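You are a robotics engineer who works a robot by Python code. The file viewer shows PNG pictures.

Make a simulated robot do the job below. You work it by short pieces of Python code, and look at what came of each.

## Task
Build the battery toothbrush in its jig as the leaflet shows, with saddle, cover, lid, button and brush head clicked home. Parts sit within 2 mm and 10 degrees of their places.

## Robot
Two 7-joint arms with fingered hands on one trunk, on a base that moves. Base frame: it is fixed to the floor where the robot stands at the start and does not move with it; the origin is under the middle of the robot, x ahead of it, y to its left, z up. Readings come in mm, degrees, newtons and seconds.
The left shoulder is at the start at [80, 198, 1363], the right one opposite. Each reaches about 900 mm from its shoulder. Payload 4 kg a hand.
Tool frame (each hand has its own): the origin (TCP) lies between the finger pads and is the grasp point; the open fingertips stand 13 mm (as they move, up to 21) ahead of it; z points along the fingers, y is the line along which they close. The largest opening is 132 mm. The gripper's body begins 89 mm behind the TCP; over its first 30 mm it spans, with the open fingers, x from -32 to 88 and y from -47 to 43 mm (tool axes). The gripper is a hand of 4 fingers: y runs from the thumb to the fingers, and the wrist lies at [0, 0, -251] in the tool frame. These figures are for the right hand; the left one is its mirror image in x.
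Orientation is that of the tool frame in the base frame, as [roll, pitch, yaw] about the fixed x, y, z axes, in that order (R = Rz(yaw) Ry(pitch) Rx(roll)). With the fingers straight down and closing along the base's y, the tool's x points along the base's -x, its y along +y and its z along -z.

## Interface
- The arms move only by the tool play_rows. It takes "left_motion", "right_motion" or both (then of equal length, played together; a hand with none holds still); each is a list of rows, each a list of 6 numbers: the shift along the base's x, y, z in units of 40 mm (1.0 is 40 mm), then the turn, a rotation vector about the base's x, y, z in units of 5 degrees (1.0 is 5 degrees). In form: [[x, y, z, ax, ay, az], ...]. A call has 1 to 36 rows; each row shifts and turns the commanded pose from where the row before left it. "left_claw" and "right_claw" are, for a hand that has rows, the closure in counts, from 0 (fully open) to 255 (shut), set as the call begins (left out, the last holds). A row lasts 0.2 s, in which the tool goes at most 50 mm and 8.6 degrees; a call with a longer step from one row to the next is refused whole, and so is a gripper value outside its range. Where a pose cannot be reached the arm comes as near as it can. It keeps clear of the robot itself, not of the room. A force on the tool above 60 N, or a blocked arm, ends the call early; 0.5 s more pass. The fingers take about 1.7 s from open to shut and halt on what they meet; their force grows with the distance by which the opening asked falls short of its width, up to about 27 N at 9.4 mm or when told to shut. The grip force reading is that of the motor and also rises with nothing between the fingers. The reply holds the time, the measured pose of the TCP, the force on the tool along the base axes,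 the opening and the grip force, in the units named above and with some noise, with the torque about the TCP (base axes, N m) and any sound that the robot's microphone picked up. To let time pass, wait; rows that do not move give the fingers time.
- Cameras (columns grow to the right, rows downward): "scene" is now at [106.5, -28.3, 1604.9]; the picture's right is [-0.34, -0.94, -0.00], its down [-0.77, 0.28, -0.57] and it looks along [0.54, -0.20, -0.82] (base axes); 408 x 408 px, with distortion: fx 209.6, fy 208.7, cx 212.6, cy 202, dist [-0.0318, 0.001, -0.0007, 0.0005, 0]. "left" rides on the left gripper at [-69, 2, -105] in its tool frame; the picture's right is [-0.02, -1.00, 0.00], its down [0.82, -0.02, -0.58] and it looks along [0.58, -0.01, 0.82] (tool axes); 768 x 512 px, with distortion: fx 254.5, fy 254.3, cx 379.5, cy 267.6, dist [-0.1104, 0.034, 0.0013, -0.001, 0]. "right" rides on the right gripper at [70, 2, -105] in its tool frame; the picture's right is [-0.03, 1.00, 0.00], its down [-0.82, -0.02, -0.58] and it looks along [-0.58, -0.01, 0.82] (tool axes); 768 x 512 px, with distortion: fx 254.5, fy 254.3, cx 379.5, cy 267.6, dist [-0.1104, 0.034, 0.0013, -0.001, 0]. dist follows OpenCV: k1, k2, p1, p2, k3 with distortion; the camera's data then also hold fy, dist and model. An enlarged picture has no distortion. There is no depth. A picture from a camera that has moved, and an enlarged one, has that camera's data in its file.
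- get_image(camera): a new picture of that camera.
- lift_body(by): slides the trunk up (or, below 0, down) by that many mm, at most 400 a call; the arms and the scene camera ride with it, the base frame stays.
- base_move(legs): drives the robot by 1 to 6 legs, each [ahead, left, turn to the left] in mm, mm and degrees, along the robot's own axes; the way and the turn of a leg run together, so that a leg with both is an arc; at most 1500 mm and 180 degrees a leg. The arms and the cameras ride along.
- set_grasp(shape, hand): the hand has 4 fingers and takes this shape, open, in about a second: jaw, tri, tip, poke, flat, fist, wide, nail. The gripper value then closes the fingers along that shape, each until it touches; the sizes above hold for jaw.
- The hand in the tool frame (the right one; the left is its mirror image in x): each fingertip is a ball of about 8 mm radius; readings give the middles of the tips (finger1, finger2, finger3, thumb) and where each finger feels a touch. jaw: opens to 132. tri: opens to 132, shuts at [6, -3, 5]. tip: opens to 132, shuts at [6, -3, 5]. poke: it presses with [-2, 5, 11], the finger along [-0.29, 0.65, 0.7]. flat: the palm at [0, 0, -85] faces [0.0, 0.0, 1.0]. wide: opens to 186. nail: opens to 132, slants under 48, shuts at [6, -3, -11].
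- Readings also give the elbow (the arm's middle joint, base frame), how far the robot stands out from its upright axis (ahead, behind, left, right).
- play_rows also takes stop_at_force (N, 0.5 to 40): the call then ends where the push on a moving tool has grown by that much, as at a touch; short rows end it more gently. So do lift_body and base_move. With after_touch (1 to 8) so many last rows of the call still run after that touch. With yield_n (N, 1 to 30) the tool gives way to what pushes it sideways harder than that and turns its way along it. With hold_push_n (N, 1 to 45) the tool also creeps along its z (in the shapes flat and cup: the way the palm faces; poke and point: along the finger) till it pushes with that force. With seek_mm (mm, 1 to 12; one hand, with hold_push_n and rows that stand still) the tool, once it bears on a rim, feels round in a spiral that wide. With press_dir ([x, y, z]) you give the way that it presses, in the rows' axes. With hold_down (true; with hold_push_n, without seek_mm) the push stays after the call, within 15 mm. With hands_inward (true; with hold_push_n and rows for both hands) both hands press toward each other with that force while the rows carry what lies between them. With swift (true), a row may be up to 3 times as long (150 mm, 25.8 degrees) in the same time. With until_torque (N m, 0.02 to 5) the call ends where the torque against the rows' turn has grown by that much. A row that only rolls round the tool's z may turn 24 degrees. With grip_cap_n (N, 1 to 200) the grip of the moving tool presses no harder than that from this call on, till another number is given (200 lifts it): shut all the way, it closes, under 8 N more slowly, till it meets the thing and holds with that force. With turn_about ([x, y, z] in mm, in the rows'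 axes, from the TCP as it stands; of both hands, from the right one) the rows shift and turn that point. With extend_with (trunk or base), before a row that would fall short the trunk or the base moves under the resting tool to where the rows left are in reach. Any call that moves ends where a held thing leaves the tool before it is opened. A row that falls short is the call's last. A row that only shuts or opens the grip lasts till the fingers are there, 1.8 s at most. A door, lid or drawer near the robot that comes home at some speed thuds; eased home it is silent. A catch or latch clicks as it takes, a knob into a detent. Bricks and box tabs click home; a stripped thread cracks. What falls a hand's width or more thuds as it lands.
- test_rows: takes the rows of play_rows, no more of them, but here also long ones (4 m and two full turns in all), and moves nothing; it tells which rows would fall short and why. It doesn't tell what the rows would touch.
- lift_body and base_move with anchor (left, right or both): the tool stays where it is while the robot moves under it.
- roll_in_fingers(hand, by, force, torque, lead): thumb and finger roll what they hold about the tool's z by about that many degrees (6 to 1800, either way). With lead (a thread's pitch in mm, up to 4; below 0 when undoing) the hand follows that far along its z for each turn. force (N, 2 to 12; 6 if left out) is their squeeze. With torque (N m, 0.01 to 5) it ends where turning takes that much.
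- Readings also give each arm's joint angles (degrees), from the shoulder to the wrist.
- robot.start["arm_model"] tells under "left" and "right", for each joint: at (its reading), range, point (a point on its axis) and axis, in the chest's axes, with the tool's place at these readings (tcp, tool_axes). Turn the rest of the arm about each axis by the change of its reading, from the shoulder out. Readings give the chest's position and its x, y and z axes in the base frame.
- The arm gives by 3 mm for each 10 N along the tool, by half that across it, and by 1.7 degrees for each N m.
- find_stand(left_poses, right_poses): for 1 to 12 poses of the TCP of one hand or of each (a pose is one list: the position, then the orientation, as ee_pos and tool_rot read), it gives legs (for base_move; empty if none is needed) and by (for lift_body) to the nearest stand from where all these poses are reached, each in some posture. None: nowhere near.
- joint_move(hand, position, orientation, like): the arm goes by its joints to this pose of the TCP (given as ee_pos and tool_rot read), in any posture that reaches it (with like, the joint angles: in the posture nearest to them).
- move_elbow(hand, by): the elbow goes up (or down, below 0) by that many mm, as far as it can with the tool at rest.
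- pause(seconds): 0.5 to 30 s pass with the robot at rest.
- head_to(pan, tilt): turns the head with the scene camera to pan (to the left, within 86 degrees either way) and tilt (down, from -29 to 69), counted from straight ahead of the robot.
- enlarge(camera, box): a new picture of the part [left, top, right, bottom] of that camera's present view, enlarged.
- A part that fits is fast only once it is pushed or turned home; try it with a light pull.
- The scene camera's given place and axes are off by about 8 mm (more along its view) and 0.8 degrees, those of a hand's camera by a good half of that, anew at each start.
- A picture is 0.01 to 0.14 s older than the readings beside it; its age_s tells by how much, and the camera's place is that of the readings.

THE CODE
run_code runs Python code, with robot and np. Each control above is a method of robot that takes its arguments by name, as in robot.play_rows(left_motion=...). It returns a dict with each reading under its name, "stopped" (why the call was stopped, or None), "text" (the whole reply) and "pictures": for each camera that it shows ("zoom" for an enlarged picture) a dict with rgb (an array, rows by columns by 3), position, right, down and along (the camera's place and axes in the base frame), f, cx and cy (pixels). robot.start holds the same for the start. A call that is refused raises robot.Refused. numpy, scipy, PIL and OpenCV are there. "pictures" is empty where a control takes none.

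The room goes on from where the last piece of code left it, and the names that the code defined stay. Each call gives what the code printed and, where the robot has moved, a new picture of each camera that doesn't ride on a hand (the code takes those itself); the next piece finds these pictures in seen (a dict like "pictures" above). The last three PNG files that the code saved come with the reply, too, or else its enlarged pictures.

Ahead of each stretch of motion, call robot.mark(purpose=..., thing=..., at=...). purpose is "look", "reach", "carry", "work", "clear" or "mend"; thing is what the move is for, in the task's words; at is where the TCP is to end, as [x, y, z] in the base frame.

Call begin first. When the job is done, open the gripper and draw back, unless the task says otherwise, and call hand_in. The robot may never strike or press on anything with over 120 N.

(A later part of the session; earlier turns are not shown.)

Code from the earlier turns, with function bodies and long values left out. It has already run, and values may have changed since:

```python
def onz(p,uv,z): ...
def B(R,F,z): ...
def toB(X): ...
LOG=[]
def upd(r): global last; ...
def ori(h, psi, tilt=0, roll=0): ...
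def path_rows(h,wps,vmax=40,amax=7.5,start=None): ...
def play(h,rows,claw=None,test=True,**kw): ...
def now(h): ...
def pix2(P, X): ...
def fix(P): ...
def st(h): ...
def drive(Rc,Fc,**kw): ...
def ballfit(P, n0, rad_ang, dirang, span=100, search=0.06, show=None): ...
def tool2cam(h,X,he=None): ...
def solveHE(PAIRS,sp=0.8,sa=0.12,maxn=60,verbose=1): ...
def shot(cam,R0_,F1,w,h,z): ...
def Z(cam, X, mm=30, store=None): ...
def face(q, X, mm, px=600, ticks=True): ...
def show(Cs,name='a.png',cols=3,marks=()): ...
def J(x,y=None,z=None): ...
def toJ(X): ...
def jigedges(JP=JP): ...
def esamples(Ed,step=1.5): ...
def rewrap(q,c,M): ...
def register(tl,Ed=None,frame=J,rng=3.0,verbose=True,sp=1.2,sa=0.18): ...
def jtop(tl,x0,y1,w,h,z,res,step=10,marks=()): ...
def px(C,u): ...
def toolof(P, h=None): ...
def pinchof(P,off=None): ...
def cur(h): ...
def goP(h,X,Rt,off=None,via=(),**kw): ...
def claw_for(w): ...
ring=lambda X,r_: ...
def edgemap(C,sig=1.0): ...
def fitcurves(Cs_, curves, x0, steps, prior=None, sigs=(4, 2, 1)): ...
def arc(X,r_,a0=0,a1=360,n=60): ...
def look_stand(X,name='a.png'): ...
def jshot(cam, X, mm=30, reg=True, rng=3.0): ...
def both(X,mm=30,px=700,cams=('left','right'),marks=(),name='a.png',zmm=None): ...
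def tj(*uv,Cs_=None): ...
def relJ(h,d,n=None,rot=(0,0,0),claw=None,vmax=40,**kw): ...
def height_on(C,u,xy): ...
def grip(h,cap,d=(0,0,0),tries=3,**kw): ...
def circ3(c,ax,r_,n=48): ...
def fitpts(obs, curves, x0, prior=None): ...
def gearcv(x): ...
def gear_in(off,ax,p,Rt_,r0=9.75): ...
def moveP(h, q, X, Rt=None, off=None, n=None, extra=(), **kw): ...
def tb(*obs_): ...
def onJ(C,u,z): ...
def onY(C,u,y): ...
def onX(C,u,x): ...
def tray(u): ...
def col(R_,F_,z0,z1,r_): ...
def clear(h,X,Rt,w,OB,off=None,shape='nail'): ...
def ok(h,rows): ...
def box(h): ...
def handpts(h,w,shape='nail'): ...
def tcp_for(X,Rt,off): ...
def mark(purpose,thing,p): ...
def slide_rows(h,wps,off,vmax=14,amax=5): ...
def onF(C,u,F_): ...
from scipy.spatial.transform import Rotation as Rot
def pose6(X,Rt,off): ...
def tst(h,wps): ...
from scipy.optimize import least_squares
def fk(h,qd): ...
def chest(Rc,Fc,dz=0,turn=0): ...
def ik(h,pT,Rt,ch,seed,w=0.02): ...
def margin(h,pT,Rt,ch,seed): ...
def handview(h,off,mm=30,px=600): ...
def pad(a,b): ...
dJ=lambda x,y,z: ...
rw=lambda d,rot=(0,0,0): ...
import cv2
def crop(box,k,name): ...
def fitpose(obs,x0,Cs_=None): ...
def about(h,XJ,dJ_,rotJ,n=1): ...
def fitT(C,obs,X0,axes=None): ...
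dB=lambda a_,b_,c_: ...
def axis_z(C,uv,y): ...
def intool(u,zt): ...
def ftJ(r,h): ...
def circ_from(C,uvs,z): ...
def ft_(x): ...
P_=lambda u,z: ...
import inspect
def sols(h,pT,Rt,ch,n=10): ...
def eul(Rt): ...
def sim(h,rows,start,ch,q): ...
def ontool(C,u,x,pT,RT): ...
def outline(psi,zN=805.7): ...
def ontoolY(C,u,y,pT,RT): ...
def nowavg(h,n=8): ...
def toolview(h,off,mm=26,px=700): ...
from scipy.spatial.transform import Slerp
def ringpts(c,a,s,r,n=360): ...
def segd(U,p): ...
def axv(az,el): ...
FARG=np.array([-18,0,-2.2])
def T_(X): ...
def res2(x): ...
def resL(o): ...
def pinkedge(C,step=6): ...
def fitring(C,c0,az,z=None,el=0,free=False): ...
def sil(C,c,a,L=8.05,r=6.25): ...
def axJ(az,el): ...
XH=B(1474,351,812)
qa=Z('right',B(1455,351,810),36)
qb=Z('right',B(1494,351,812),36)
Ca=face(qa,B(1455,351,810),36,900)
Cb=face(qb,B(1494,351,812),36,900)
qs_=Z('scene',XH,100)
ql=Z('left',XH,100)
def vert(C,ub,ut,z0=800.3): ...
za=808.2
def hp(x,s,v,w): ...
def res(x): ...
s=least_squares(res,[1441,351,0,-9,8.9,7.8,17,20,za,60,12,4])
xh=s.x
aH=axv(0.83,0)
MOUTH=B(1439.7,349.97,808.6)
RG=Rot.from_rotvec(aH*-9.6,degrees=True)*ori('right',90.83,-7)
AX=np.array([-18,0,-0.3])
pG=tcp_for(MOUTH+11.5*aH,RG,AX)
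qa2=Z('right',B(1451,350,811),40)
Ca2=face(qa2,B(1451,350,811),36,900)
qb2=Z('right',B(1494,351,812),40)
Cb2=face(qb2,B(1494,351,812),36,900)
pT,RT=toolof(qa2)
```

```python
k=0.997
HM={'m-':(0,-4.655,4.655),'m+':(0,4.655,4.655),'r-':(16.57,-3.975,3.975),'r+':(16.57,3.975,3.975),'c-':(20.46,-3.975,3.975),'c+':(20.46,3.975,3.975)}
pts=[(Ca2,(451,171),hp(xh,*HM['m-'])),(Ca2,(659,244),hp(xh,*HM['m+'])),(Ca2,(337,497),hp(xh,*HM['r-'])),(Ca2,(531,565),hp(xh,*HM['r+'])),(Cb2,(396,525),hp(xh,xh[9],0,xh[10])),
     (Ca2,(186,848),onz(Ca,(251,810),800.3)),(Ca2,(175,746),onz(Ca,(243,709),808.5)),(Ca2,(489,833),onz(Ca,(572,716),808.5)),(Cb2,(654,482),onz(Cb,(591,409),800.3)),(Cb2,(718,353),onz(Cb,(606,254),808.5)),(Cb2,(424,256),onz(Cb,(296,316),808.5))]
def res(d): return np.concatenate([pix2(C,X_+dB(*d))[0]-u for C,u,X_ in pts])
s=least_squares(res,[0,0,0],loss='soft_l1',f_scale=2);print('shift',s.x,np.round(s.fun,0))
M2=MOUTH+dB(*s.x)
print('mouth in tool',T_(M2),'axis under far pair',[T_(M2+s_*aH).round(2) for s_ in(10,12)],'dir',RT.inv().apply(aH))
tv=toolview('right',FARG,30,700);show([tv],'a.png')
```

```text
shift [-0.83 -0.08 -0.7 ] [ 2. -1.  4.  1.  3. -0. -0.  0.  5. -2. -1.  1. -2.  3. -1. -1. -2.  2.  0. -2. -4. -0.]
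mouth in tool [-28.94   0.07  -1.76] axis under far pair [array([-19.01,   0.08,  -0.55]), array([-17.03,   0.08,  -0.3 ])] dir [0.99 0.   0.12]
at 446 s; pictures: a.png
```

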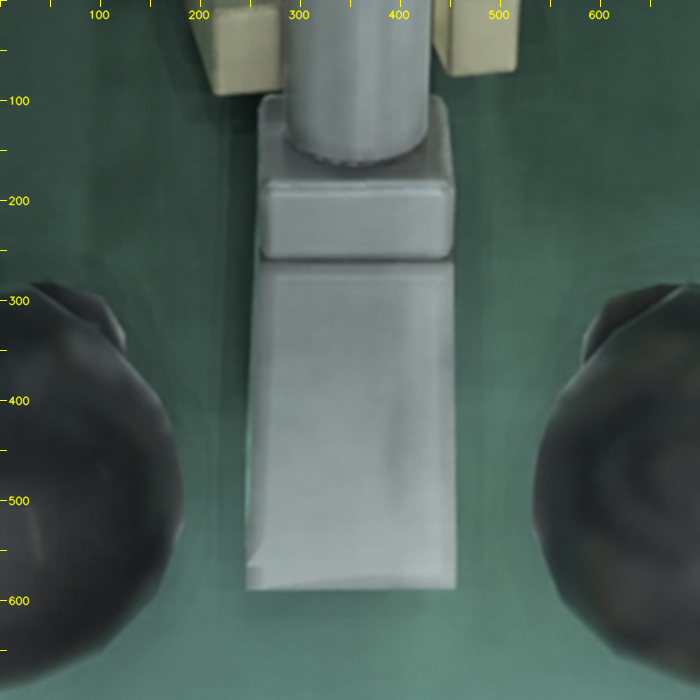

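```python
r=grip('right',8)
V0=toolview('right',np.array([-2,0,0.]),84,600)
mark('carry','brush head',J(212,0,5))
r=play('right',[rw([0,0,2]),rw([0,0,4])],stop_at_force=3);print(r['right_fingertips'],r.get('right_touch'))
V1=toolview('right',np.array([-2,0,0.]),84,600);V2=toolview('right',FARG,30,600);show([V0,V1,V2],'a.png')
ql=Z('left',XH,100);show([face(ql,XH,90,900)],'b.png')
```

```text
t=447.2 right B=[1469.95  350.03  809.8 ] rot=[170.3  -6.9 -64.2] F=[ 0.23 -0.21  1.2 ] w=0.2 g=8.2 stop=None right joints allow a turn about the tool's z of: [260.0, -80.0]
[[18.4, 4.4, -12.0], [-17.7, 10.6, -10.2], [-18.2, -8.4, -10.5], [18.6, -6.8, -11.8]] [None, [-23.5, 4.6, -3.5], [-23.1, -4.0, -2.8], None]
t=447.9 right B=[1468.99  349.58  815.3 ] rot=[170.3  -6.9 -64.2] F=[-0.31  0.03  0.  ] w=0.2 g=7.9 stop=None right joints allow a turn about the tool's z of: [260.0, -70.0]
[[18.4, 4.4, -12.0], [-17.7, 10.6, -10.2], [-18.2, -8.4, -10.5], [18.6, -6.8, -11.8]] [None, [-22.6, 4.6, -3.0], [-23.2, -4.0, -2.7], None]
at 448 s; pictures: scene, a.png, b.png
```

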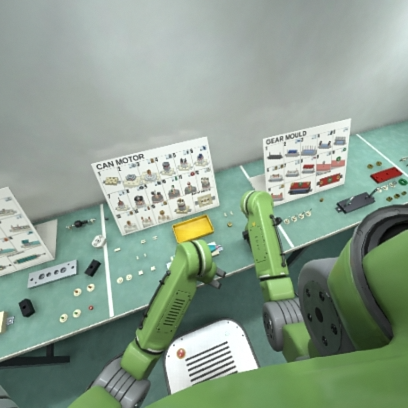

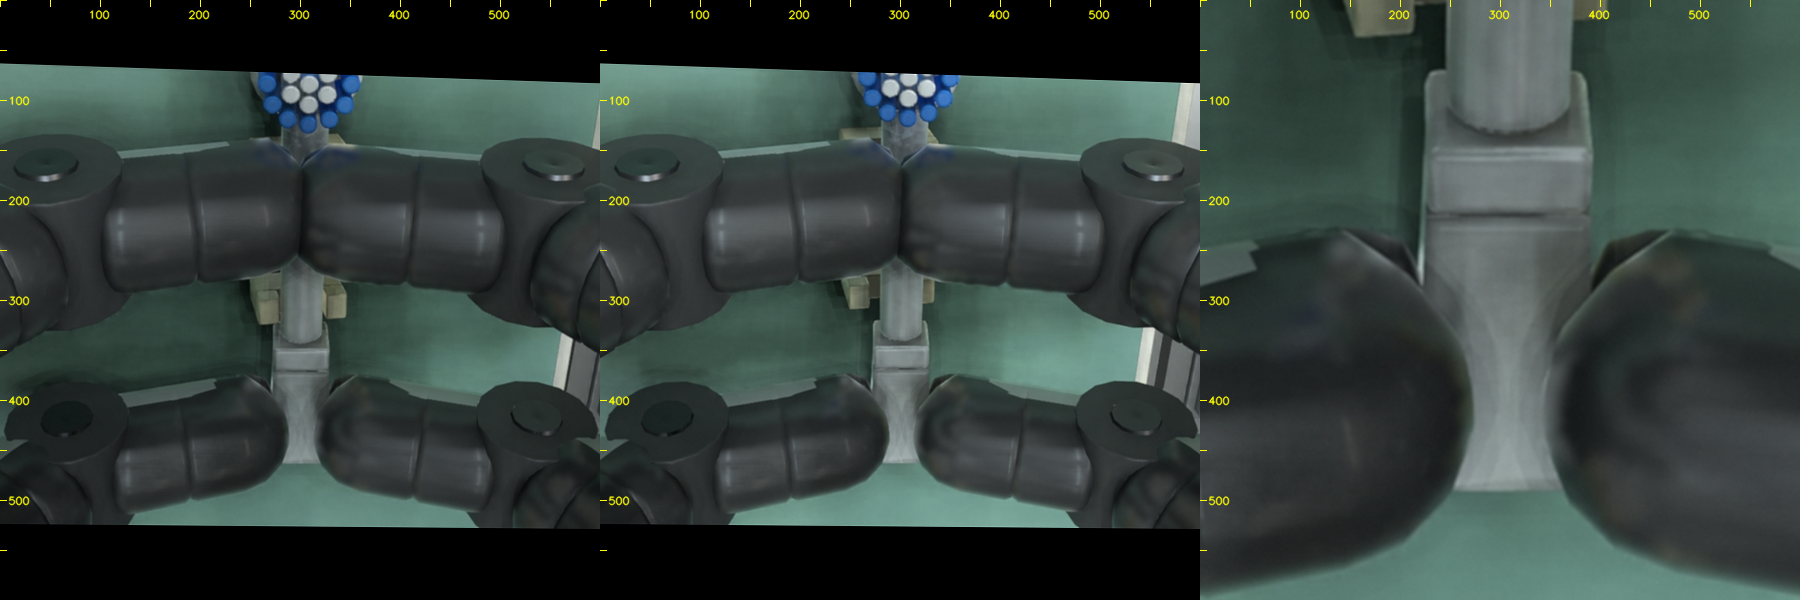

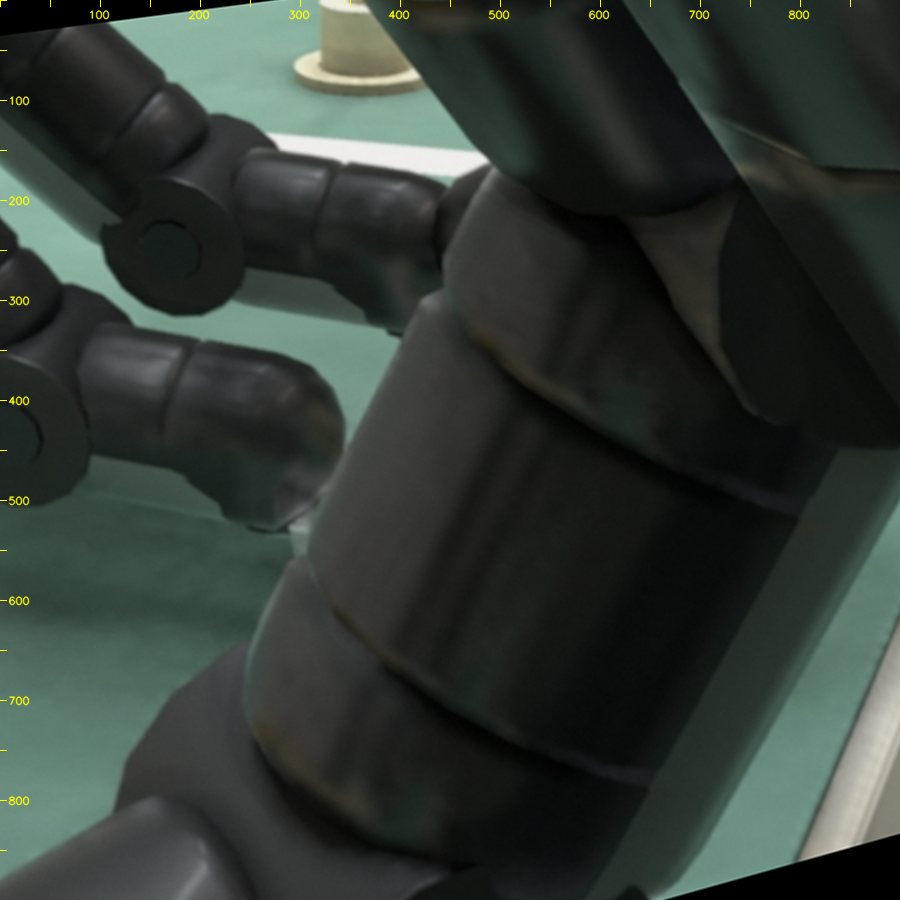

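```python
def bristle():
    V=toolview('right',np.array([31,0,-3.5]),24,600);im=V['rgb'].astype(float)
    m=((im.min(2)>0.8*np.percentile(im.min(2),99.5))).astype(np.uint8);m=cv2.morphologyEx(m,cv2.MORPH_OPEN,cv2.getStructuringElement(cv2.MORPH_ELLIPSE,(25,25)))
    n,lab,stt,cen=cv2.connectedComponentsWithStats(m);return V,[(c.round(1).tolist(),int(a)) for c,a in zip(cen[1:],stt[1:,4])]
Va,ca=bristle();print(ca)
r=upd(robot.pause(seconds=1.0));print(r.get('right_touch'))
Vb,cb=bristle();print(cb)
print('expected before the lift',pix2(Vb,T_(hp(xh,xh[9],0,xh[10])+dB(*s.x))))
show([Va,Vb,toolview('right',FARG,30,600)],'a.png')
```

```text
[([379.0, 116.2], 5588), ([311.7, 225.2], 1635), ([259.3, 254.5], 1511), ([364.3, 255.2], 1632), ([311.2, 284.1], 1530), ([259.3, 312.6], 1402), ([363.0, 313.3], 1582), ([310.5, 342.2], 1412)]
[None, [-22.7, 4.8, -3.2], [-23.2, -4.4, -2.9], None]
[([379.2, 115.2], 5818), ([450.0, 200.0], 477), ([311.6, 225.0], 1635), ([258.9, 254.1], 1554), ([364.3, 254.9], 1655), ([311.8, 284.2], 1477), ([258.8, 312.4], 1459), ([362.8, 313.0], 1588), ([310.7, 342.1], 1408)]
expected before the lift [[301.06 283.07]]
at 449 s; pictures: scene, a.png
```

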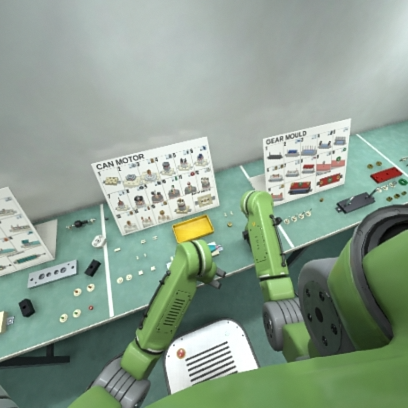

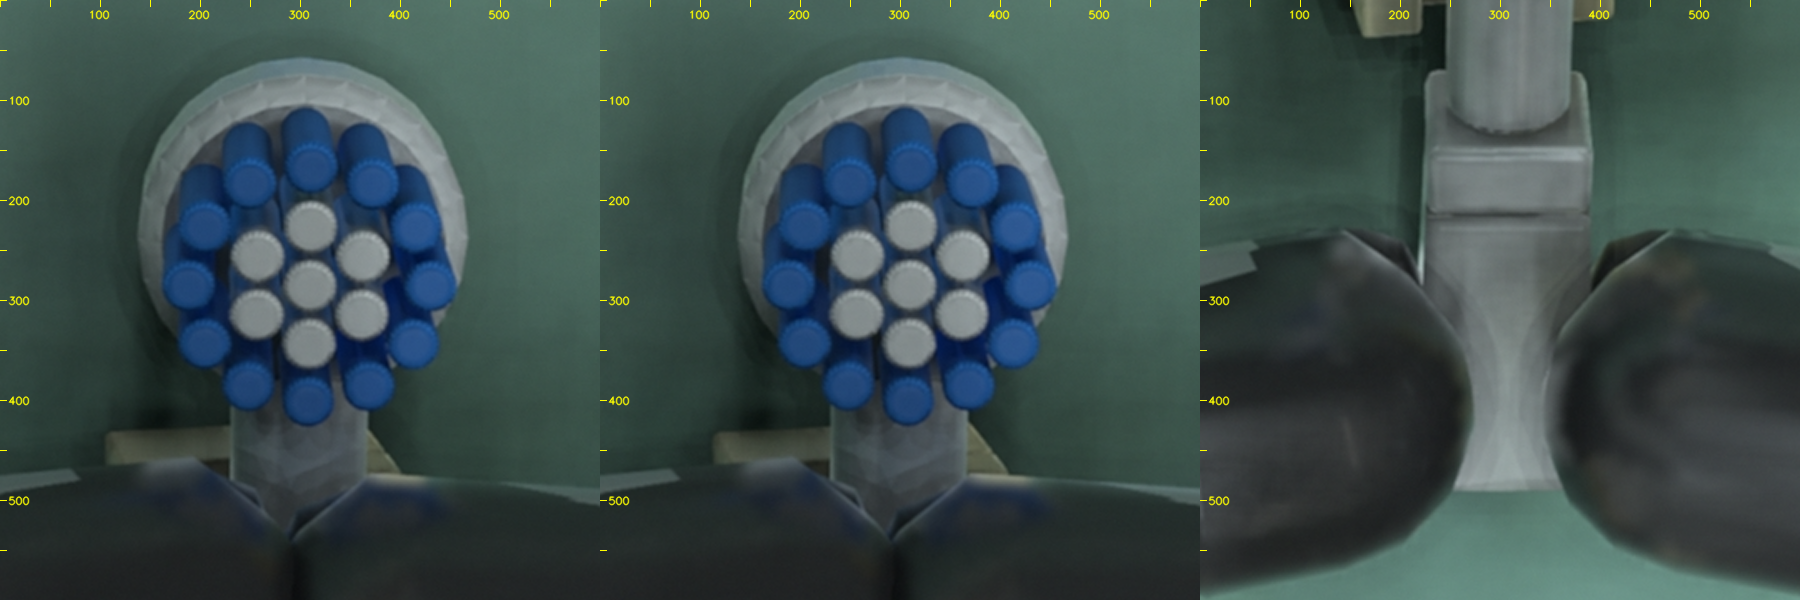

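```python
HMO=np.array([-28.94,0.2,-1.76])
RQ=ori('right',90.8,-7.6)
pH=tcp_for(J(188.8,0,8.2),RQ,HMO)+dJ(1.1,-1.2,-1.1)
mark('carry','brush head',pH+dJ(-21,0,0))
pr,Rr=now('right');S=Slerp([0,1],Rot.concatenate([Rr,RQ]))
rows=path_rows('right',[(pr+dB(-6,4,6),S(.1),1),(pH+dJ(12,-5,2),S(.95),5),(pH,RQ,2)],start=(pr,Rr))
r=play('right',rows);print(r.get('right_touch'))
Vb,cb=bristle();print(cb)
T,Cs=both([188,0,8],30,850)
```

```text
t=450.9 right B=[1375.51  403.74  821.7 ] rot=[179.6  -7.8 -65.5] F=[-0.76  0.01  0.3 ] w=0.2 g=7.8 stop=None right joints allow a turn about the tool's z of: [230.0, -140.0]
[None, [-23.1, 5.6, -3.3], [-23.6, -4.3, -3.2], None]
[([316.5, 79.0], 502), ([281.5, 81.0], 502), ([307.5, 200.1], 1661), ([256.0, 228.9], 1637), ([357.9, 229.4], 1583), ([306.7, 258.2], 1611), ([255.1, 287.0], 1579), ([357.5, 287.3], 1493), ([306.1, 315.9], 1530)]
left reg [-0.37  0.98  0.44] [-0.01  0.01 -0.01] score 0.48 cam [  25.23 -142.74  121.01]
right reg [-0.85  2.81  0.52] [ 0.04  0.18 -0.04] score 0.41 cam [272.15   4.32 124.24]
at 451 s; pictures: scene, a.png
```

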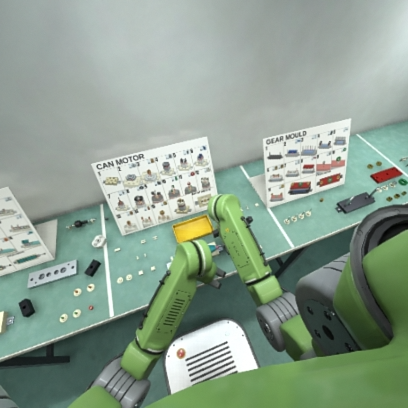

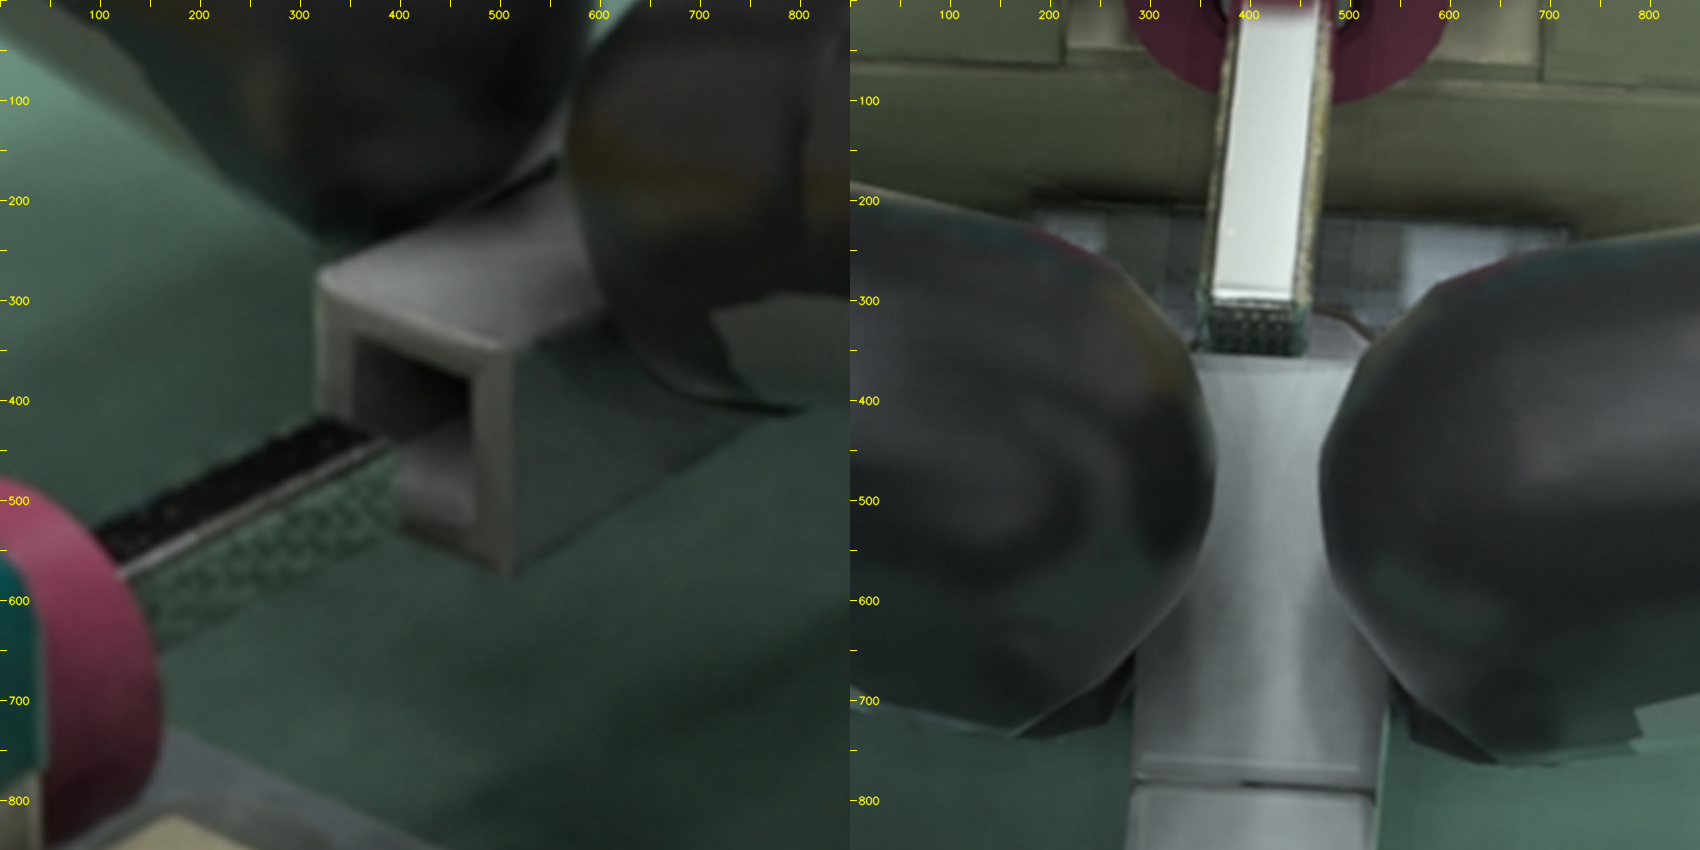

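```python
pT,RT=toolof(T[1][0])
def Vworld(V,pT,RT):
    W=dict(V);W.update(position=pT+RT.apply(V['position']),right=RT.apply(V['right']),down=RT.apply(V['down']),along=RT.apply(V['along']));return W
Wb=Vworld(Vb,pT,RT)
def hJ(x,s,v,w):
    Rr_=Rot.from_euler('ZYX',[x[3],-x[4],x[5]],degrees=True);return J(np.array(x[:3])+Rr_.apply([s,v,w]))
def fithead(obs,x0,lines=()):
    def res(x):
        o=[]
        for C,u,p,isL in obs:o+=list(pix2(C,hJ(x,*p))[0]+(np.array([0,x[6]]) if isL else 0)-u)
        for C,u,p0,p1,isL in lines:
            U=pix2(C,np.array([hJ(x,*p0),hJ(x,*p1)]))+(np.array([0,x[6]]) if isL else 0);d=(U[1]-U[0])/np.linalg.norm(U[1]-U[0]);e=np.array(u)-U[0];o.append(d[0]*e[1]-d[1]*e[0])
        return o+[x[6]*.3]
    s=least_squares(res,list(x0)+[0],loss='soft_l1',f_scale=3);print('mouth',s.x[:3].round(2),'yaw,pitch(rear up),roll',s.x[3:6].round(2),'Loff',s.x[6].round(1),np.round(s.fun,0));return s.x
m=4.6;e=3.96
obs=[(Cs[0],(314,269),(0,m,m),1),(Cs[0],(514,349),(0,-m,m),1),(Cs[0],(513,582),(0,-m,-m),1),(Cs[1],(283,779),(16.52,-e,e),0),(Cs[1],(527,790),(16.52,e,e),0),(Wb,(306.7,258.2),(59.85,0,8.5),0)]
lines=[(Cs[1],(425,356),(0,-m,m),(0,m,m),0),(Cs[0],(750,426),(0,-m,-m),(16.5,-e,-e),1),(Cs[0],(440,218),(0,m,m),(16.5,e,e),1)]
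xq=fithead(obs,[188.5,0,9,0,-2,0],lines)
print('rod',onJ(Cs[1],(404,298),10.1),onJ(Cs[1],(430,20),10.0))
yt=onJ(Cs[1],(404,298),10.1)[1];print('tip centre from left',onY(Cs[0],(359,474),yt),onY(Cs[0],(130,598),yt))
print('inner',[ (toJ(onz(Cs[0],(0,0),0))*0+onX(Cs[0],u,xq[0])).round(2) for u in((355,335),(472,378),(470,523))])
ql=Z('left',J(220,0,8),90);show([face(ql,J(220,0,8),80,1000)],'a.png')
```

```text
mouth [187.97   0.44   7.34] yaw,pitch(rear up),roll [-0.5  -0.78  0.3 ] Loff -13.5 [ 6. -1.  1. -1. -3. -1.  1. -2.  2. -1.  0.  2. -2. -3. -3. -4.]
rod [184.03  -0.93  10.1 ] [170.79  -0.68  10.  ]
tip centre from left [183.48  -0.93   8.15] [171.9   -0.93   8.05]
inner [array([187.97,   3.25,  10.47]), array([187.97,  -2.23,  10.61]), array([187.97,  -2.16,   4.83])]
at 451 s; pictures: a.png
```

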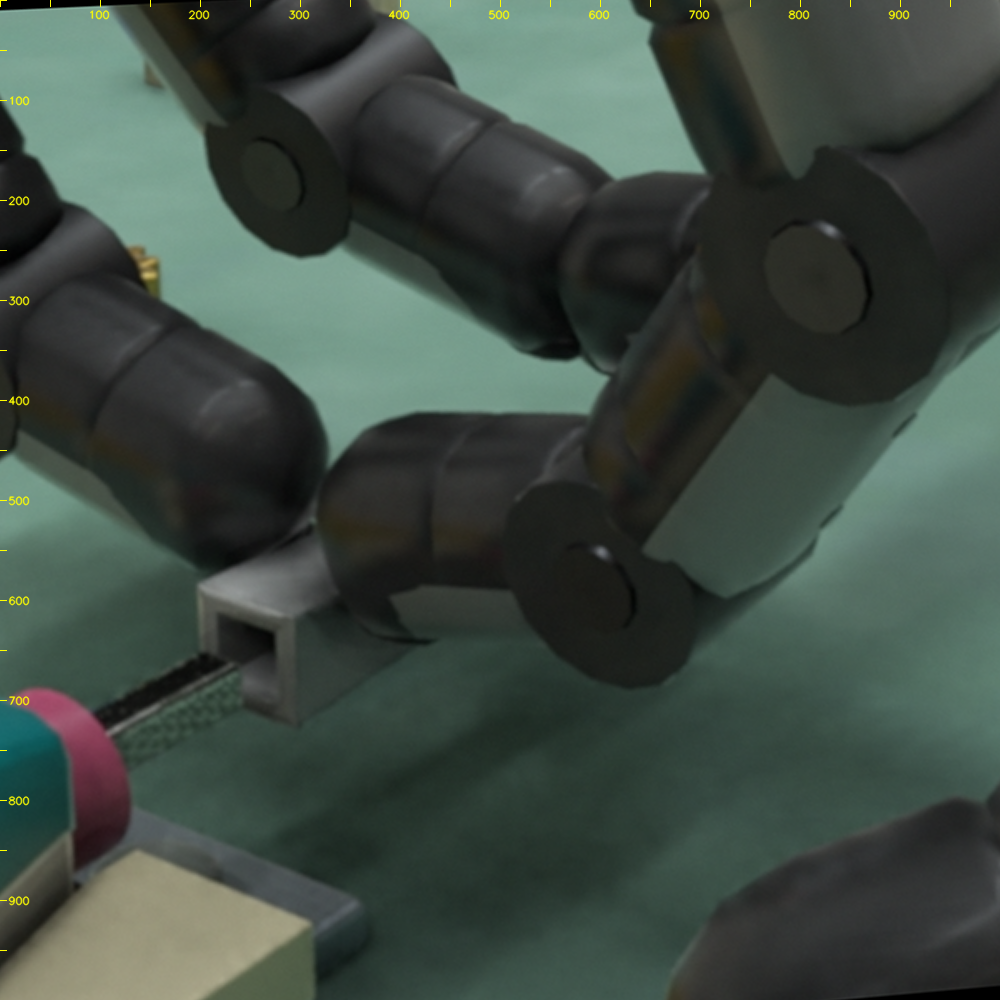

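```python
mark('carry','brush head',now('right')[0]+dJ(-20,-1.2,0.3))
r=play('right',about('right',[189,-1.5,7],[-3.3,-1.3,0.35],[0,-1.2,0],2),stop_at_force=2)
T,Cs=both([185,0,8],30,850)
```

```text
t=451.7 right B=[1372.23  403.99  824.4 ] rot=[-180.    -8.7  -65.5] F=[ 0.57  0.3  -0.4 ] w=0.2 g=8.2 stop=None right joints allow a turn about the tool's z of: [230.0, -140.0]
left reg [-0.15  0.85  0.49] [0.03 0.04 0.01] score 0.47 cam [  25.37 -143.05  121.05]
right reg [-0.49  1.47  0.47] [-0.18  0.22  0.08] score 0.45 cam [267.41   3.89 126.82]
at 452 s; pictures: scene, a.png
```

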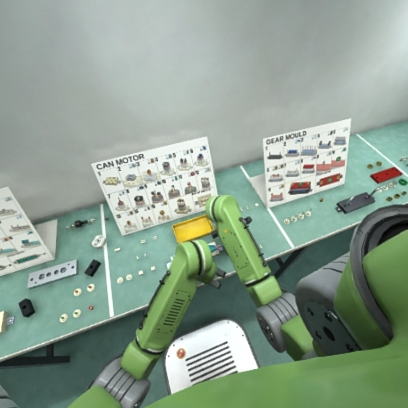

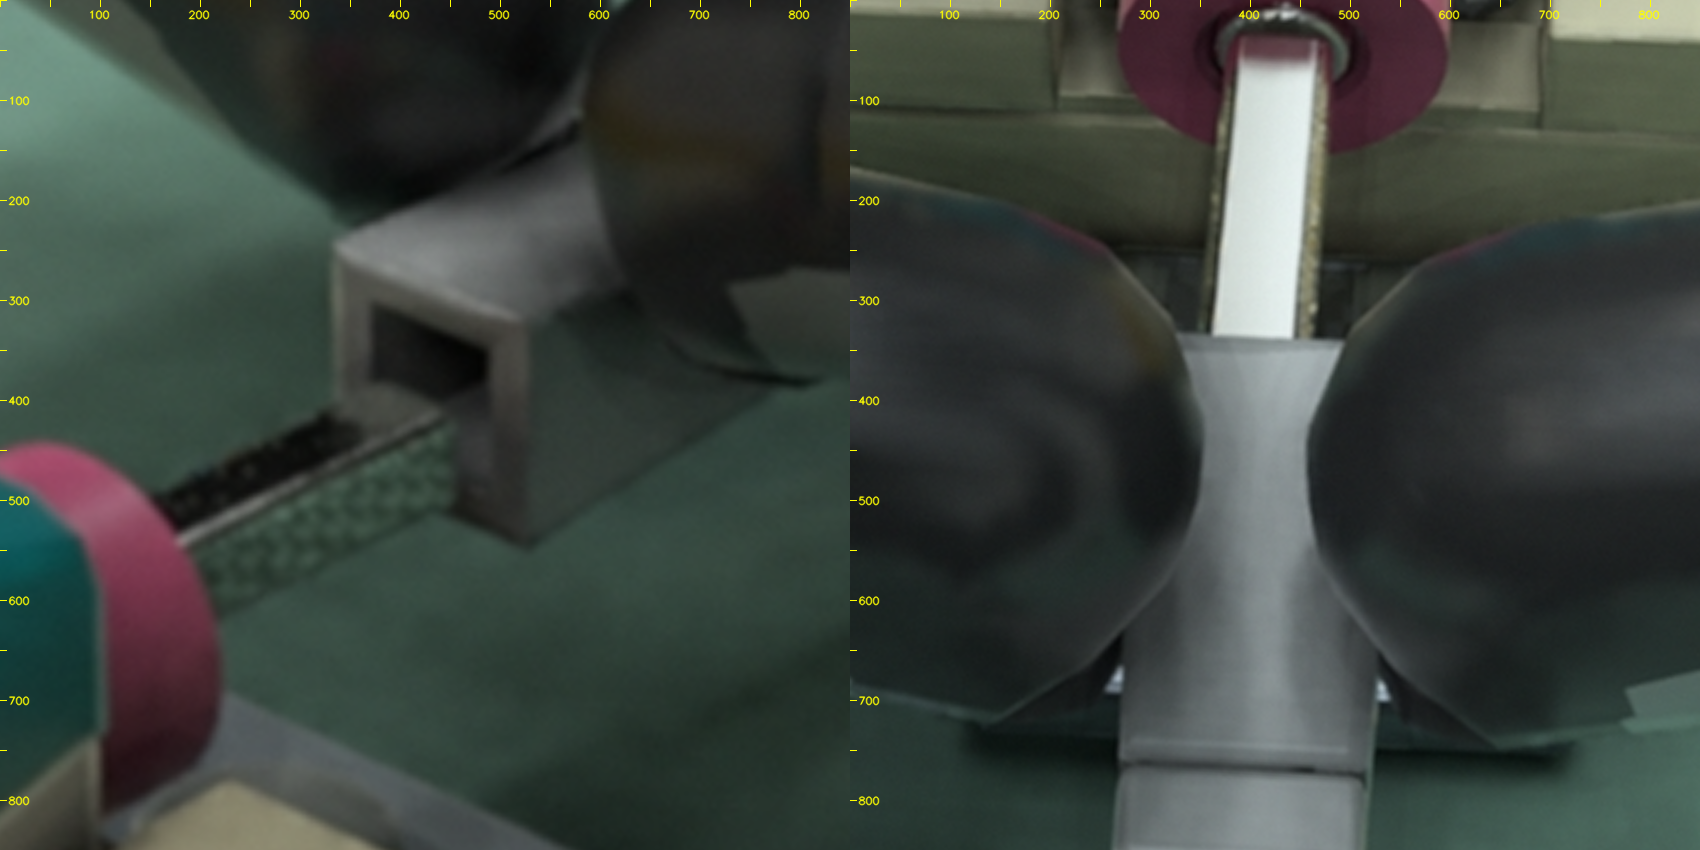

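```python
Vb,cb=bristle();print(cb);pT,RT=toolof(T[1][0]);Wb=Vworld(Vb,pT,RT)
bc=np.mean([c for c,a in cb if 1300<a<1800],0);print(bc)
obs=[(Cs[0],(332,240),(0,m,m),1),(Cs[0],(531,319),(0,-m,m),1),(Cs[0],(531,552),(0,-m,-m),1),(Cs[1],(269,761),(16.52,-e,e),0),(Cs[1],(517,773),(16.52,e,e),0),(Wb,bc,(59.85,0,8.5),0)]
lines=[(Cs[1],(415,337),(0,-m,m),(0,m,m),0),(Cs[0],(760,398),(0,-m,-m),(16.5,-e,-e),1),(Cs[0],(460,186),(0,m,m),(16.5,e,e),1)]
xq=fithead(obs,[185,0,9,0,0,0],lines)
print('rod',onJ(Cs[1],(406,333),10.1),onJ(Cs[1],(428,70),10.0))
yt=onJ(Cs[1],(406,333),10.1)[1];print('tip centre from left',onY(Cs[0],(417,442),yt),'mouth from left',onY(Cs[0],(431.5,396),xq[1]))
```

```text
[([324.9, 80.2], 1069), ([271.1, 81.7], 879), ([307.4, 199.3], 1667), ([255.8, 227.8], 1648), ([357.8, 228.5], 1588), ([306.8, 257.4], 1629), ([255.3, 285.8], 1602), ([357.3, 286.1], 1529), ([306.0, 314.8], 1547)]
[306.63 257.1 ]
mouth [185.29  -0.11   8.89] yaw,pitch(rear up),roll [-0.27  0.46  0.05] Loff -5.6 [ 3. -1. -0. -1. -1. -1.  1. -1.  1. -1.  0.  1. -1. -2. -2. -2.]
rod [182.57  -0.77  10.1 ] [170.47  -0.56  10.  ]
tip centre from left [183.75  -0.77   8.07] mouth from left [185.25  -0.11   9.08]
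at 452 s; pictures: 2474_zoom.png
```

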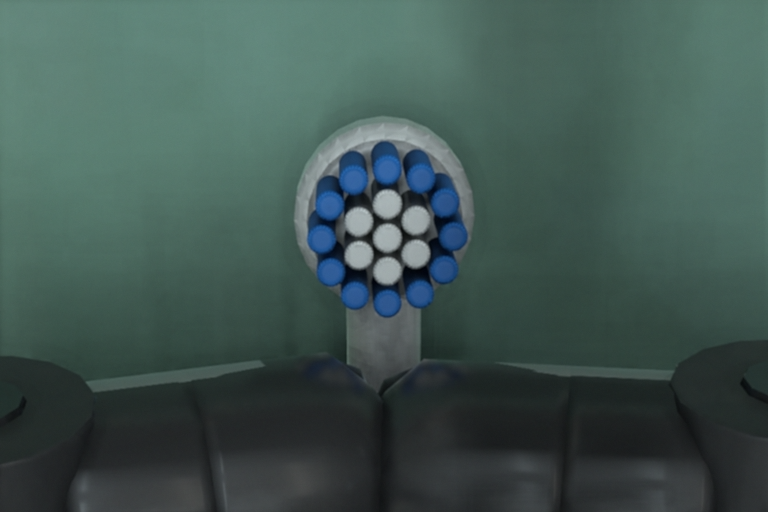

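```python
r=play('right',[rw(dJ(-0.5,-0.55,-0.95)),rw(dJ(-0.5,0,0)),rw(dJ(-2,0,0)),rw(dJ(-3,0.1,-.03)),rw(dJ(-3,0.1,-.03))],stop_at_force=2.5)
print(ftJ(r,'right'),r.get('right_touch'))
T,Cs=both([178,0,8],34,850);Vb,cb=bristle();print(np.mean([c for c,a in cb if 1300<a<1800],0))
```

```text
t=453.4 right B=[1365.84  402.88  822.5 ] rot=[179.9  -8.7 -65.5] F=[ 0.49  0.11 -0.9 ] w=0.2 g=8.3 stop=stopped in row 5 (right hand): the force on the tool changed by as much as was asked; the commanded pose now lies on the row's line, as far along as the tool got right joints allow a turn about the tool's z of: [230.0, -140.0] | stopped in row 5 (right hand): the force on the tool changed by as much as was asked; the commanded pose now lies on the row's line, as far along as the tool got
(array([ 0.49,  0.11, -0.9 ]), array([-0.02, -0.02,  0.01])) [None, [-22.9, 4.6, -2.8], [-23.3, -3.2, -1.9], None]
left reg [-0.22  0.89  0.53] [-0.    0.05  0.01] score 0.47 cam [  25.34 -142.92  121.1 ]
right reg [-0.14  1.58  0.48] [-0.04  0.15 -0.02] score 0.44 cam [260.63   3.31 125.82]
[305.21 258.61]
at 453 s; pictures: scene, a.png
```

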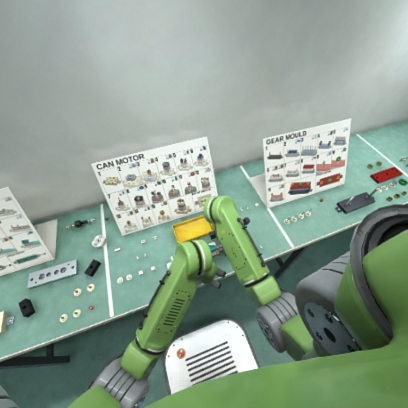

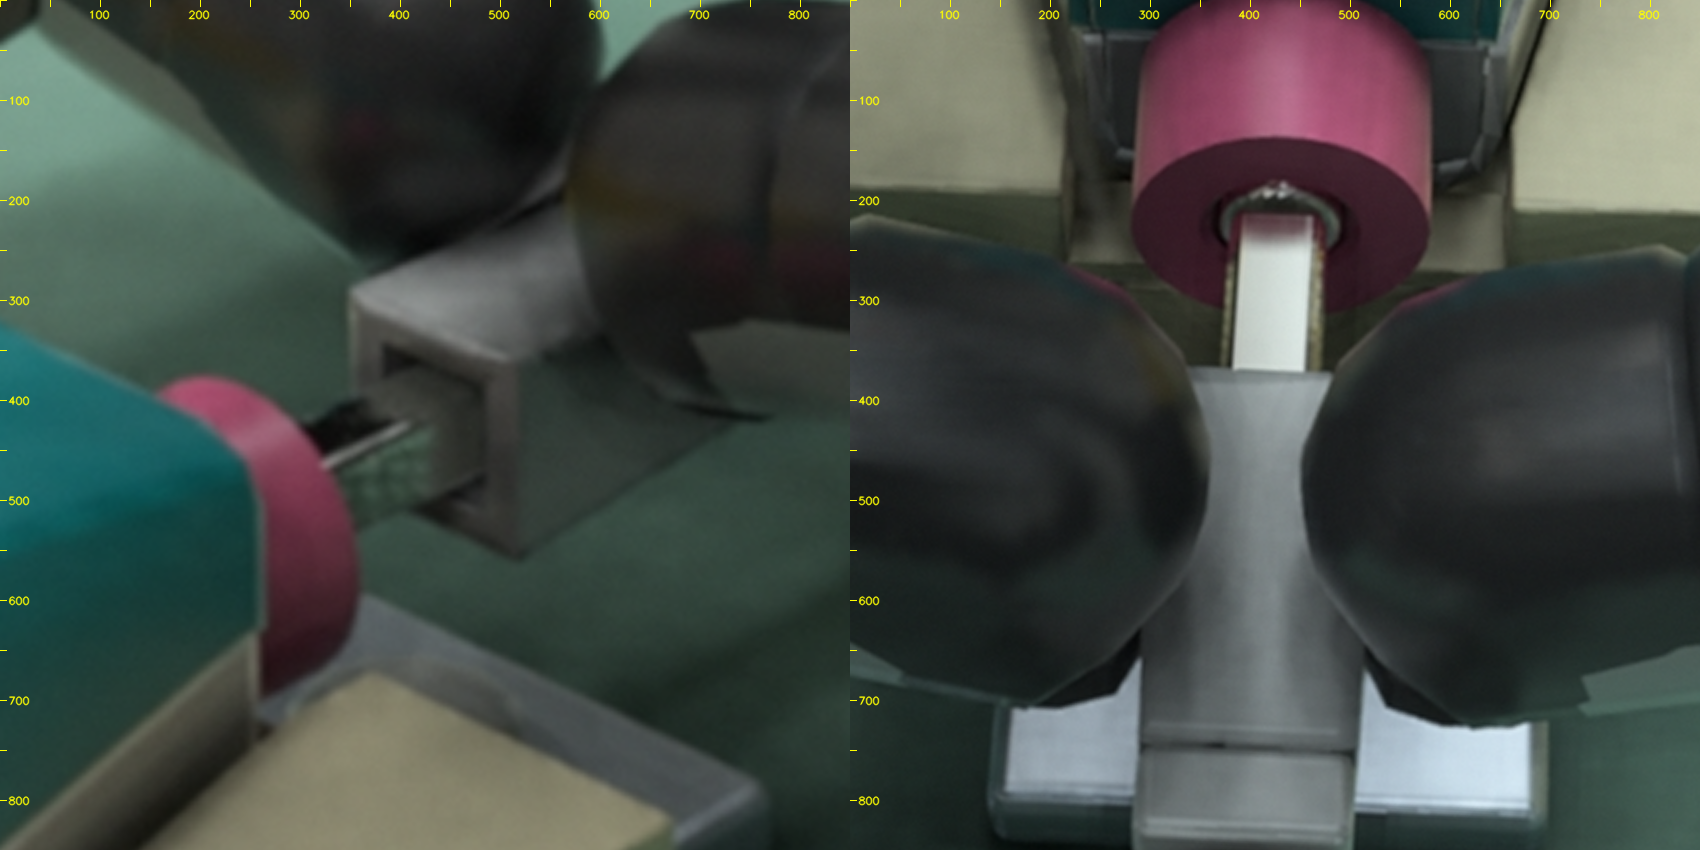

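```python
mark('work','brush head',now('right')[0]+dJ(-10.5,0.3,-0.2))
r=play('right',[rw(dJ(-2.5,0.1,-.05))]*3+[rw(dJ(-1.2,0,0))]*2,stop_at_force=4)
print(ftJ(r,'right'),r.get('right_touch'),r.get('heard'))
T,Cs=both([173,0,8],34,850);Vb,cb=bristle();print(np.mean([c for c,a in cb if 1300<a<1800],0))
```

```text
t=454.6 right B=[1362.97  403.82  824.5 ] rot=[179.9  -8.7 -65.5] F=[0.22 0.01 0.5 ] w=0.2 g=8.2 stop=stopped in row 3 (right hand): the force on the tool changed by as much as was asked; the commanded pose now lies on the row's line, as far along as the tool got right joints allow a turn about the tool's z of: [230.0, -140.0] | stopped in row 3 (right hand): the force on the tool changed by as much as was asked; the commanded pose now lies on the row's line, as far along as the tool got
(array([0.22, 0.01, 0.5 ]), array([-0.02, -0.01,  0.04])) [None, [-22.9, 5.1, -3.0], [-23.1, -3.7, -1.7], None] None
left reg [-0.1   0.78  0.74] [-0.03  0.06  0.06] score 0.47 cam [  25.56 -143.07  121.31]
right reg [0.06 1.55 0.36] [0.02 0.24 0.07] score 0.43 cam [259.09   3.32 125.5 ]
[305.19 257.  ]
at 455 s; pictures: scene, a.png
```

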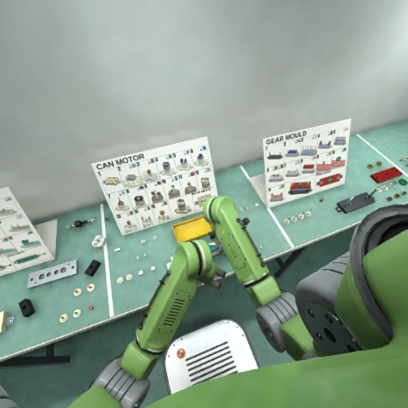

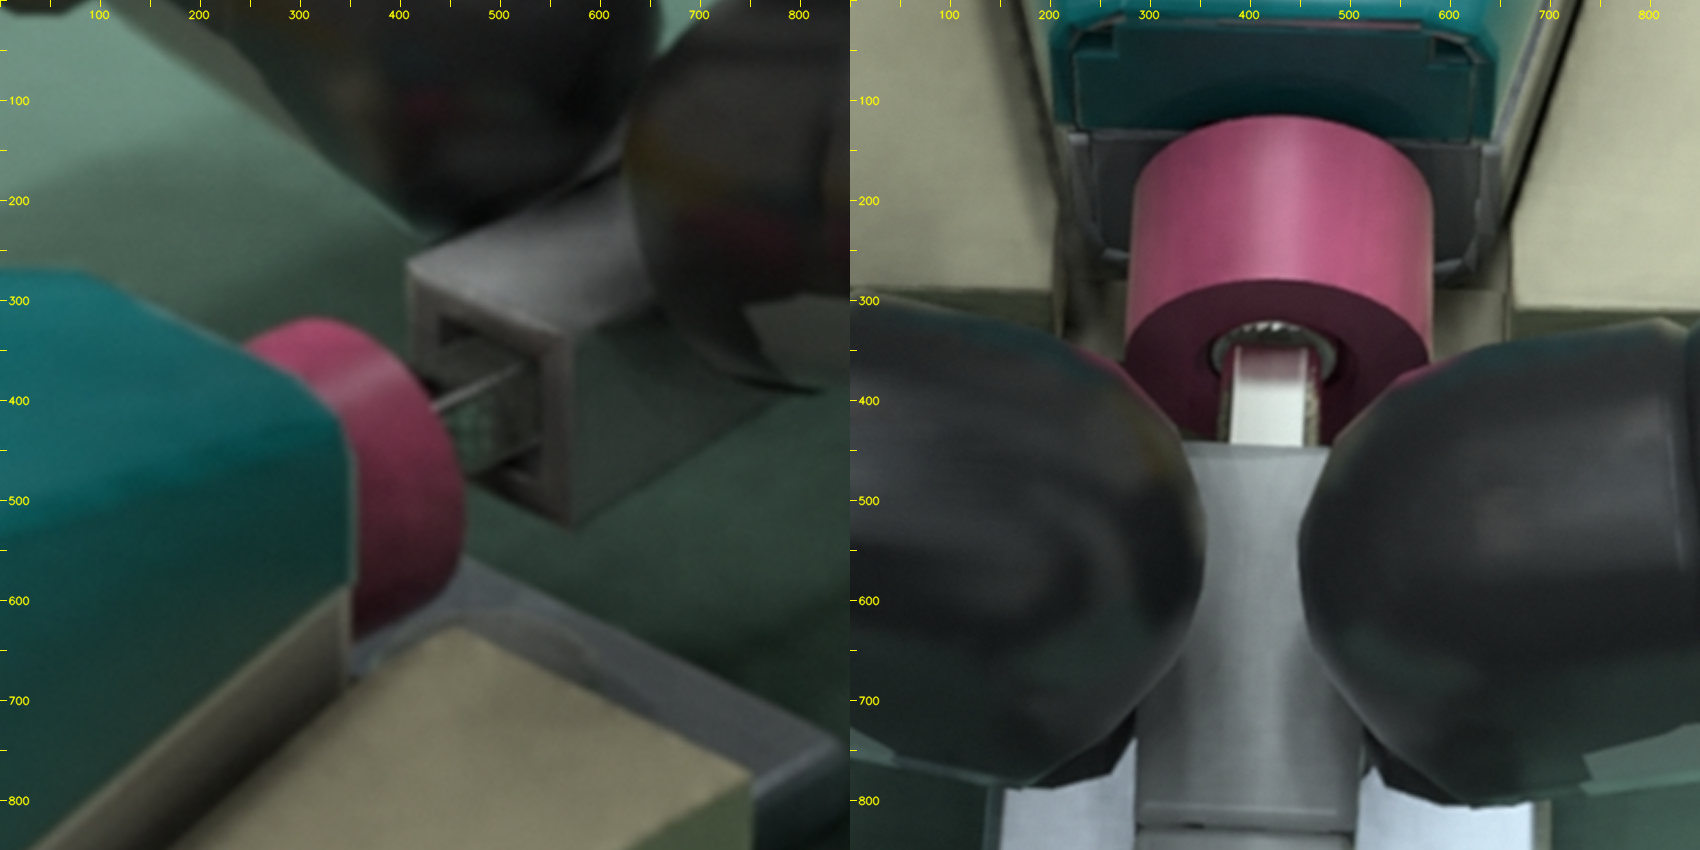

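```python
print(LOG[-1]['text'][-700:])
r=play('right',[rw(dJ(0,0,0.35))]+[rw([0,0,0])]*5,hold_push_n=3,press_dir=[float(v) for v in dJ(-1,0,0)])
print(ftJ(r,'right'),r.get('right_touch'),r.get('heard'))
T,Cs=both([173,0,8],34,850);Vb,cb=bristle();print(np.mean([c for c,a in cb if 1300<a<1800],0))
```

```text
.6, -6.8, -11.8]]
right_touch: [-, [-22.9, 5.1, -3.0], [-23.1, -3.7, -1.7], -]
right_joint angles: [-6.9, -27.9, 50.5, 82.7, 120.7, 134.8, -46.0]
right_elbow: [645.0, -1205.9, 1026.5]
right joints allow a turn about the tool's z of: [230.0, -140.0]
trunk travel left (down, up): [-726.0, 114.0]
robot x, y, heading: [474.3, -1068.7, 24.2]
stands out: [464.0, 275.0, 313.0, 275.0]
chest position: [473.8, -1069.3, 1316.7]
chest axes: [[0.912, 0.4102, -0.0011], [-0.4102, 0.912, 0.0003], [0.0011, 0.0002, 1.0]]
head pan, tilt: [-20.1, 54.8]
stopped in row 3 (right hand): the force on the tool changed by as much as was asked; the commanded pose now lies on the row's line, as far along as the tool got
t=456.4 right B=[1362.07  402.03  823.4 ] rot=[179.9  -8.7 -65.5] F=[2.19 0.01 0.5 ] w=0.2 g=7.4 stop=None right joints allow a turn about the tool's z of: [230.0, -140.0]
(array([ 1.24,  0.04, -0.19]), array([-0.01,  0.04, -0.05])) [None, [-23.2, 4.7, -3.0], [-23.4, -4.5, -1.9], None] None
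left reg [-0.22  0.85  0.55] [ 0.01  0.03 -0.  ] score 0.46 cam [  25.79 -142.95  121.12]
right reg [1.   1.21 1.74] [ 0.04  0.35 -0.04] score 0.38 cam [258.63   3.06 125.68]
[306.94 266.16]
at 456 s; pictures: scene, a.png
```

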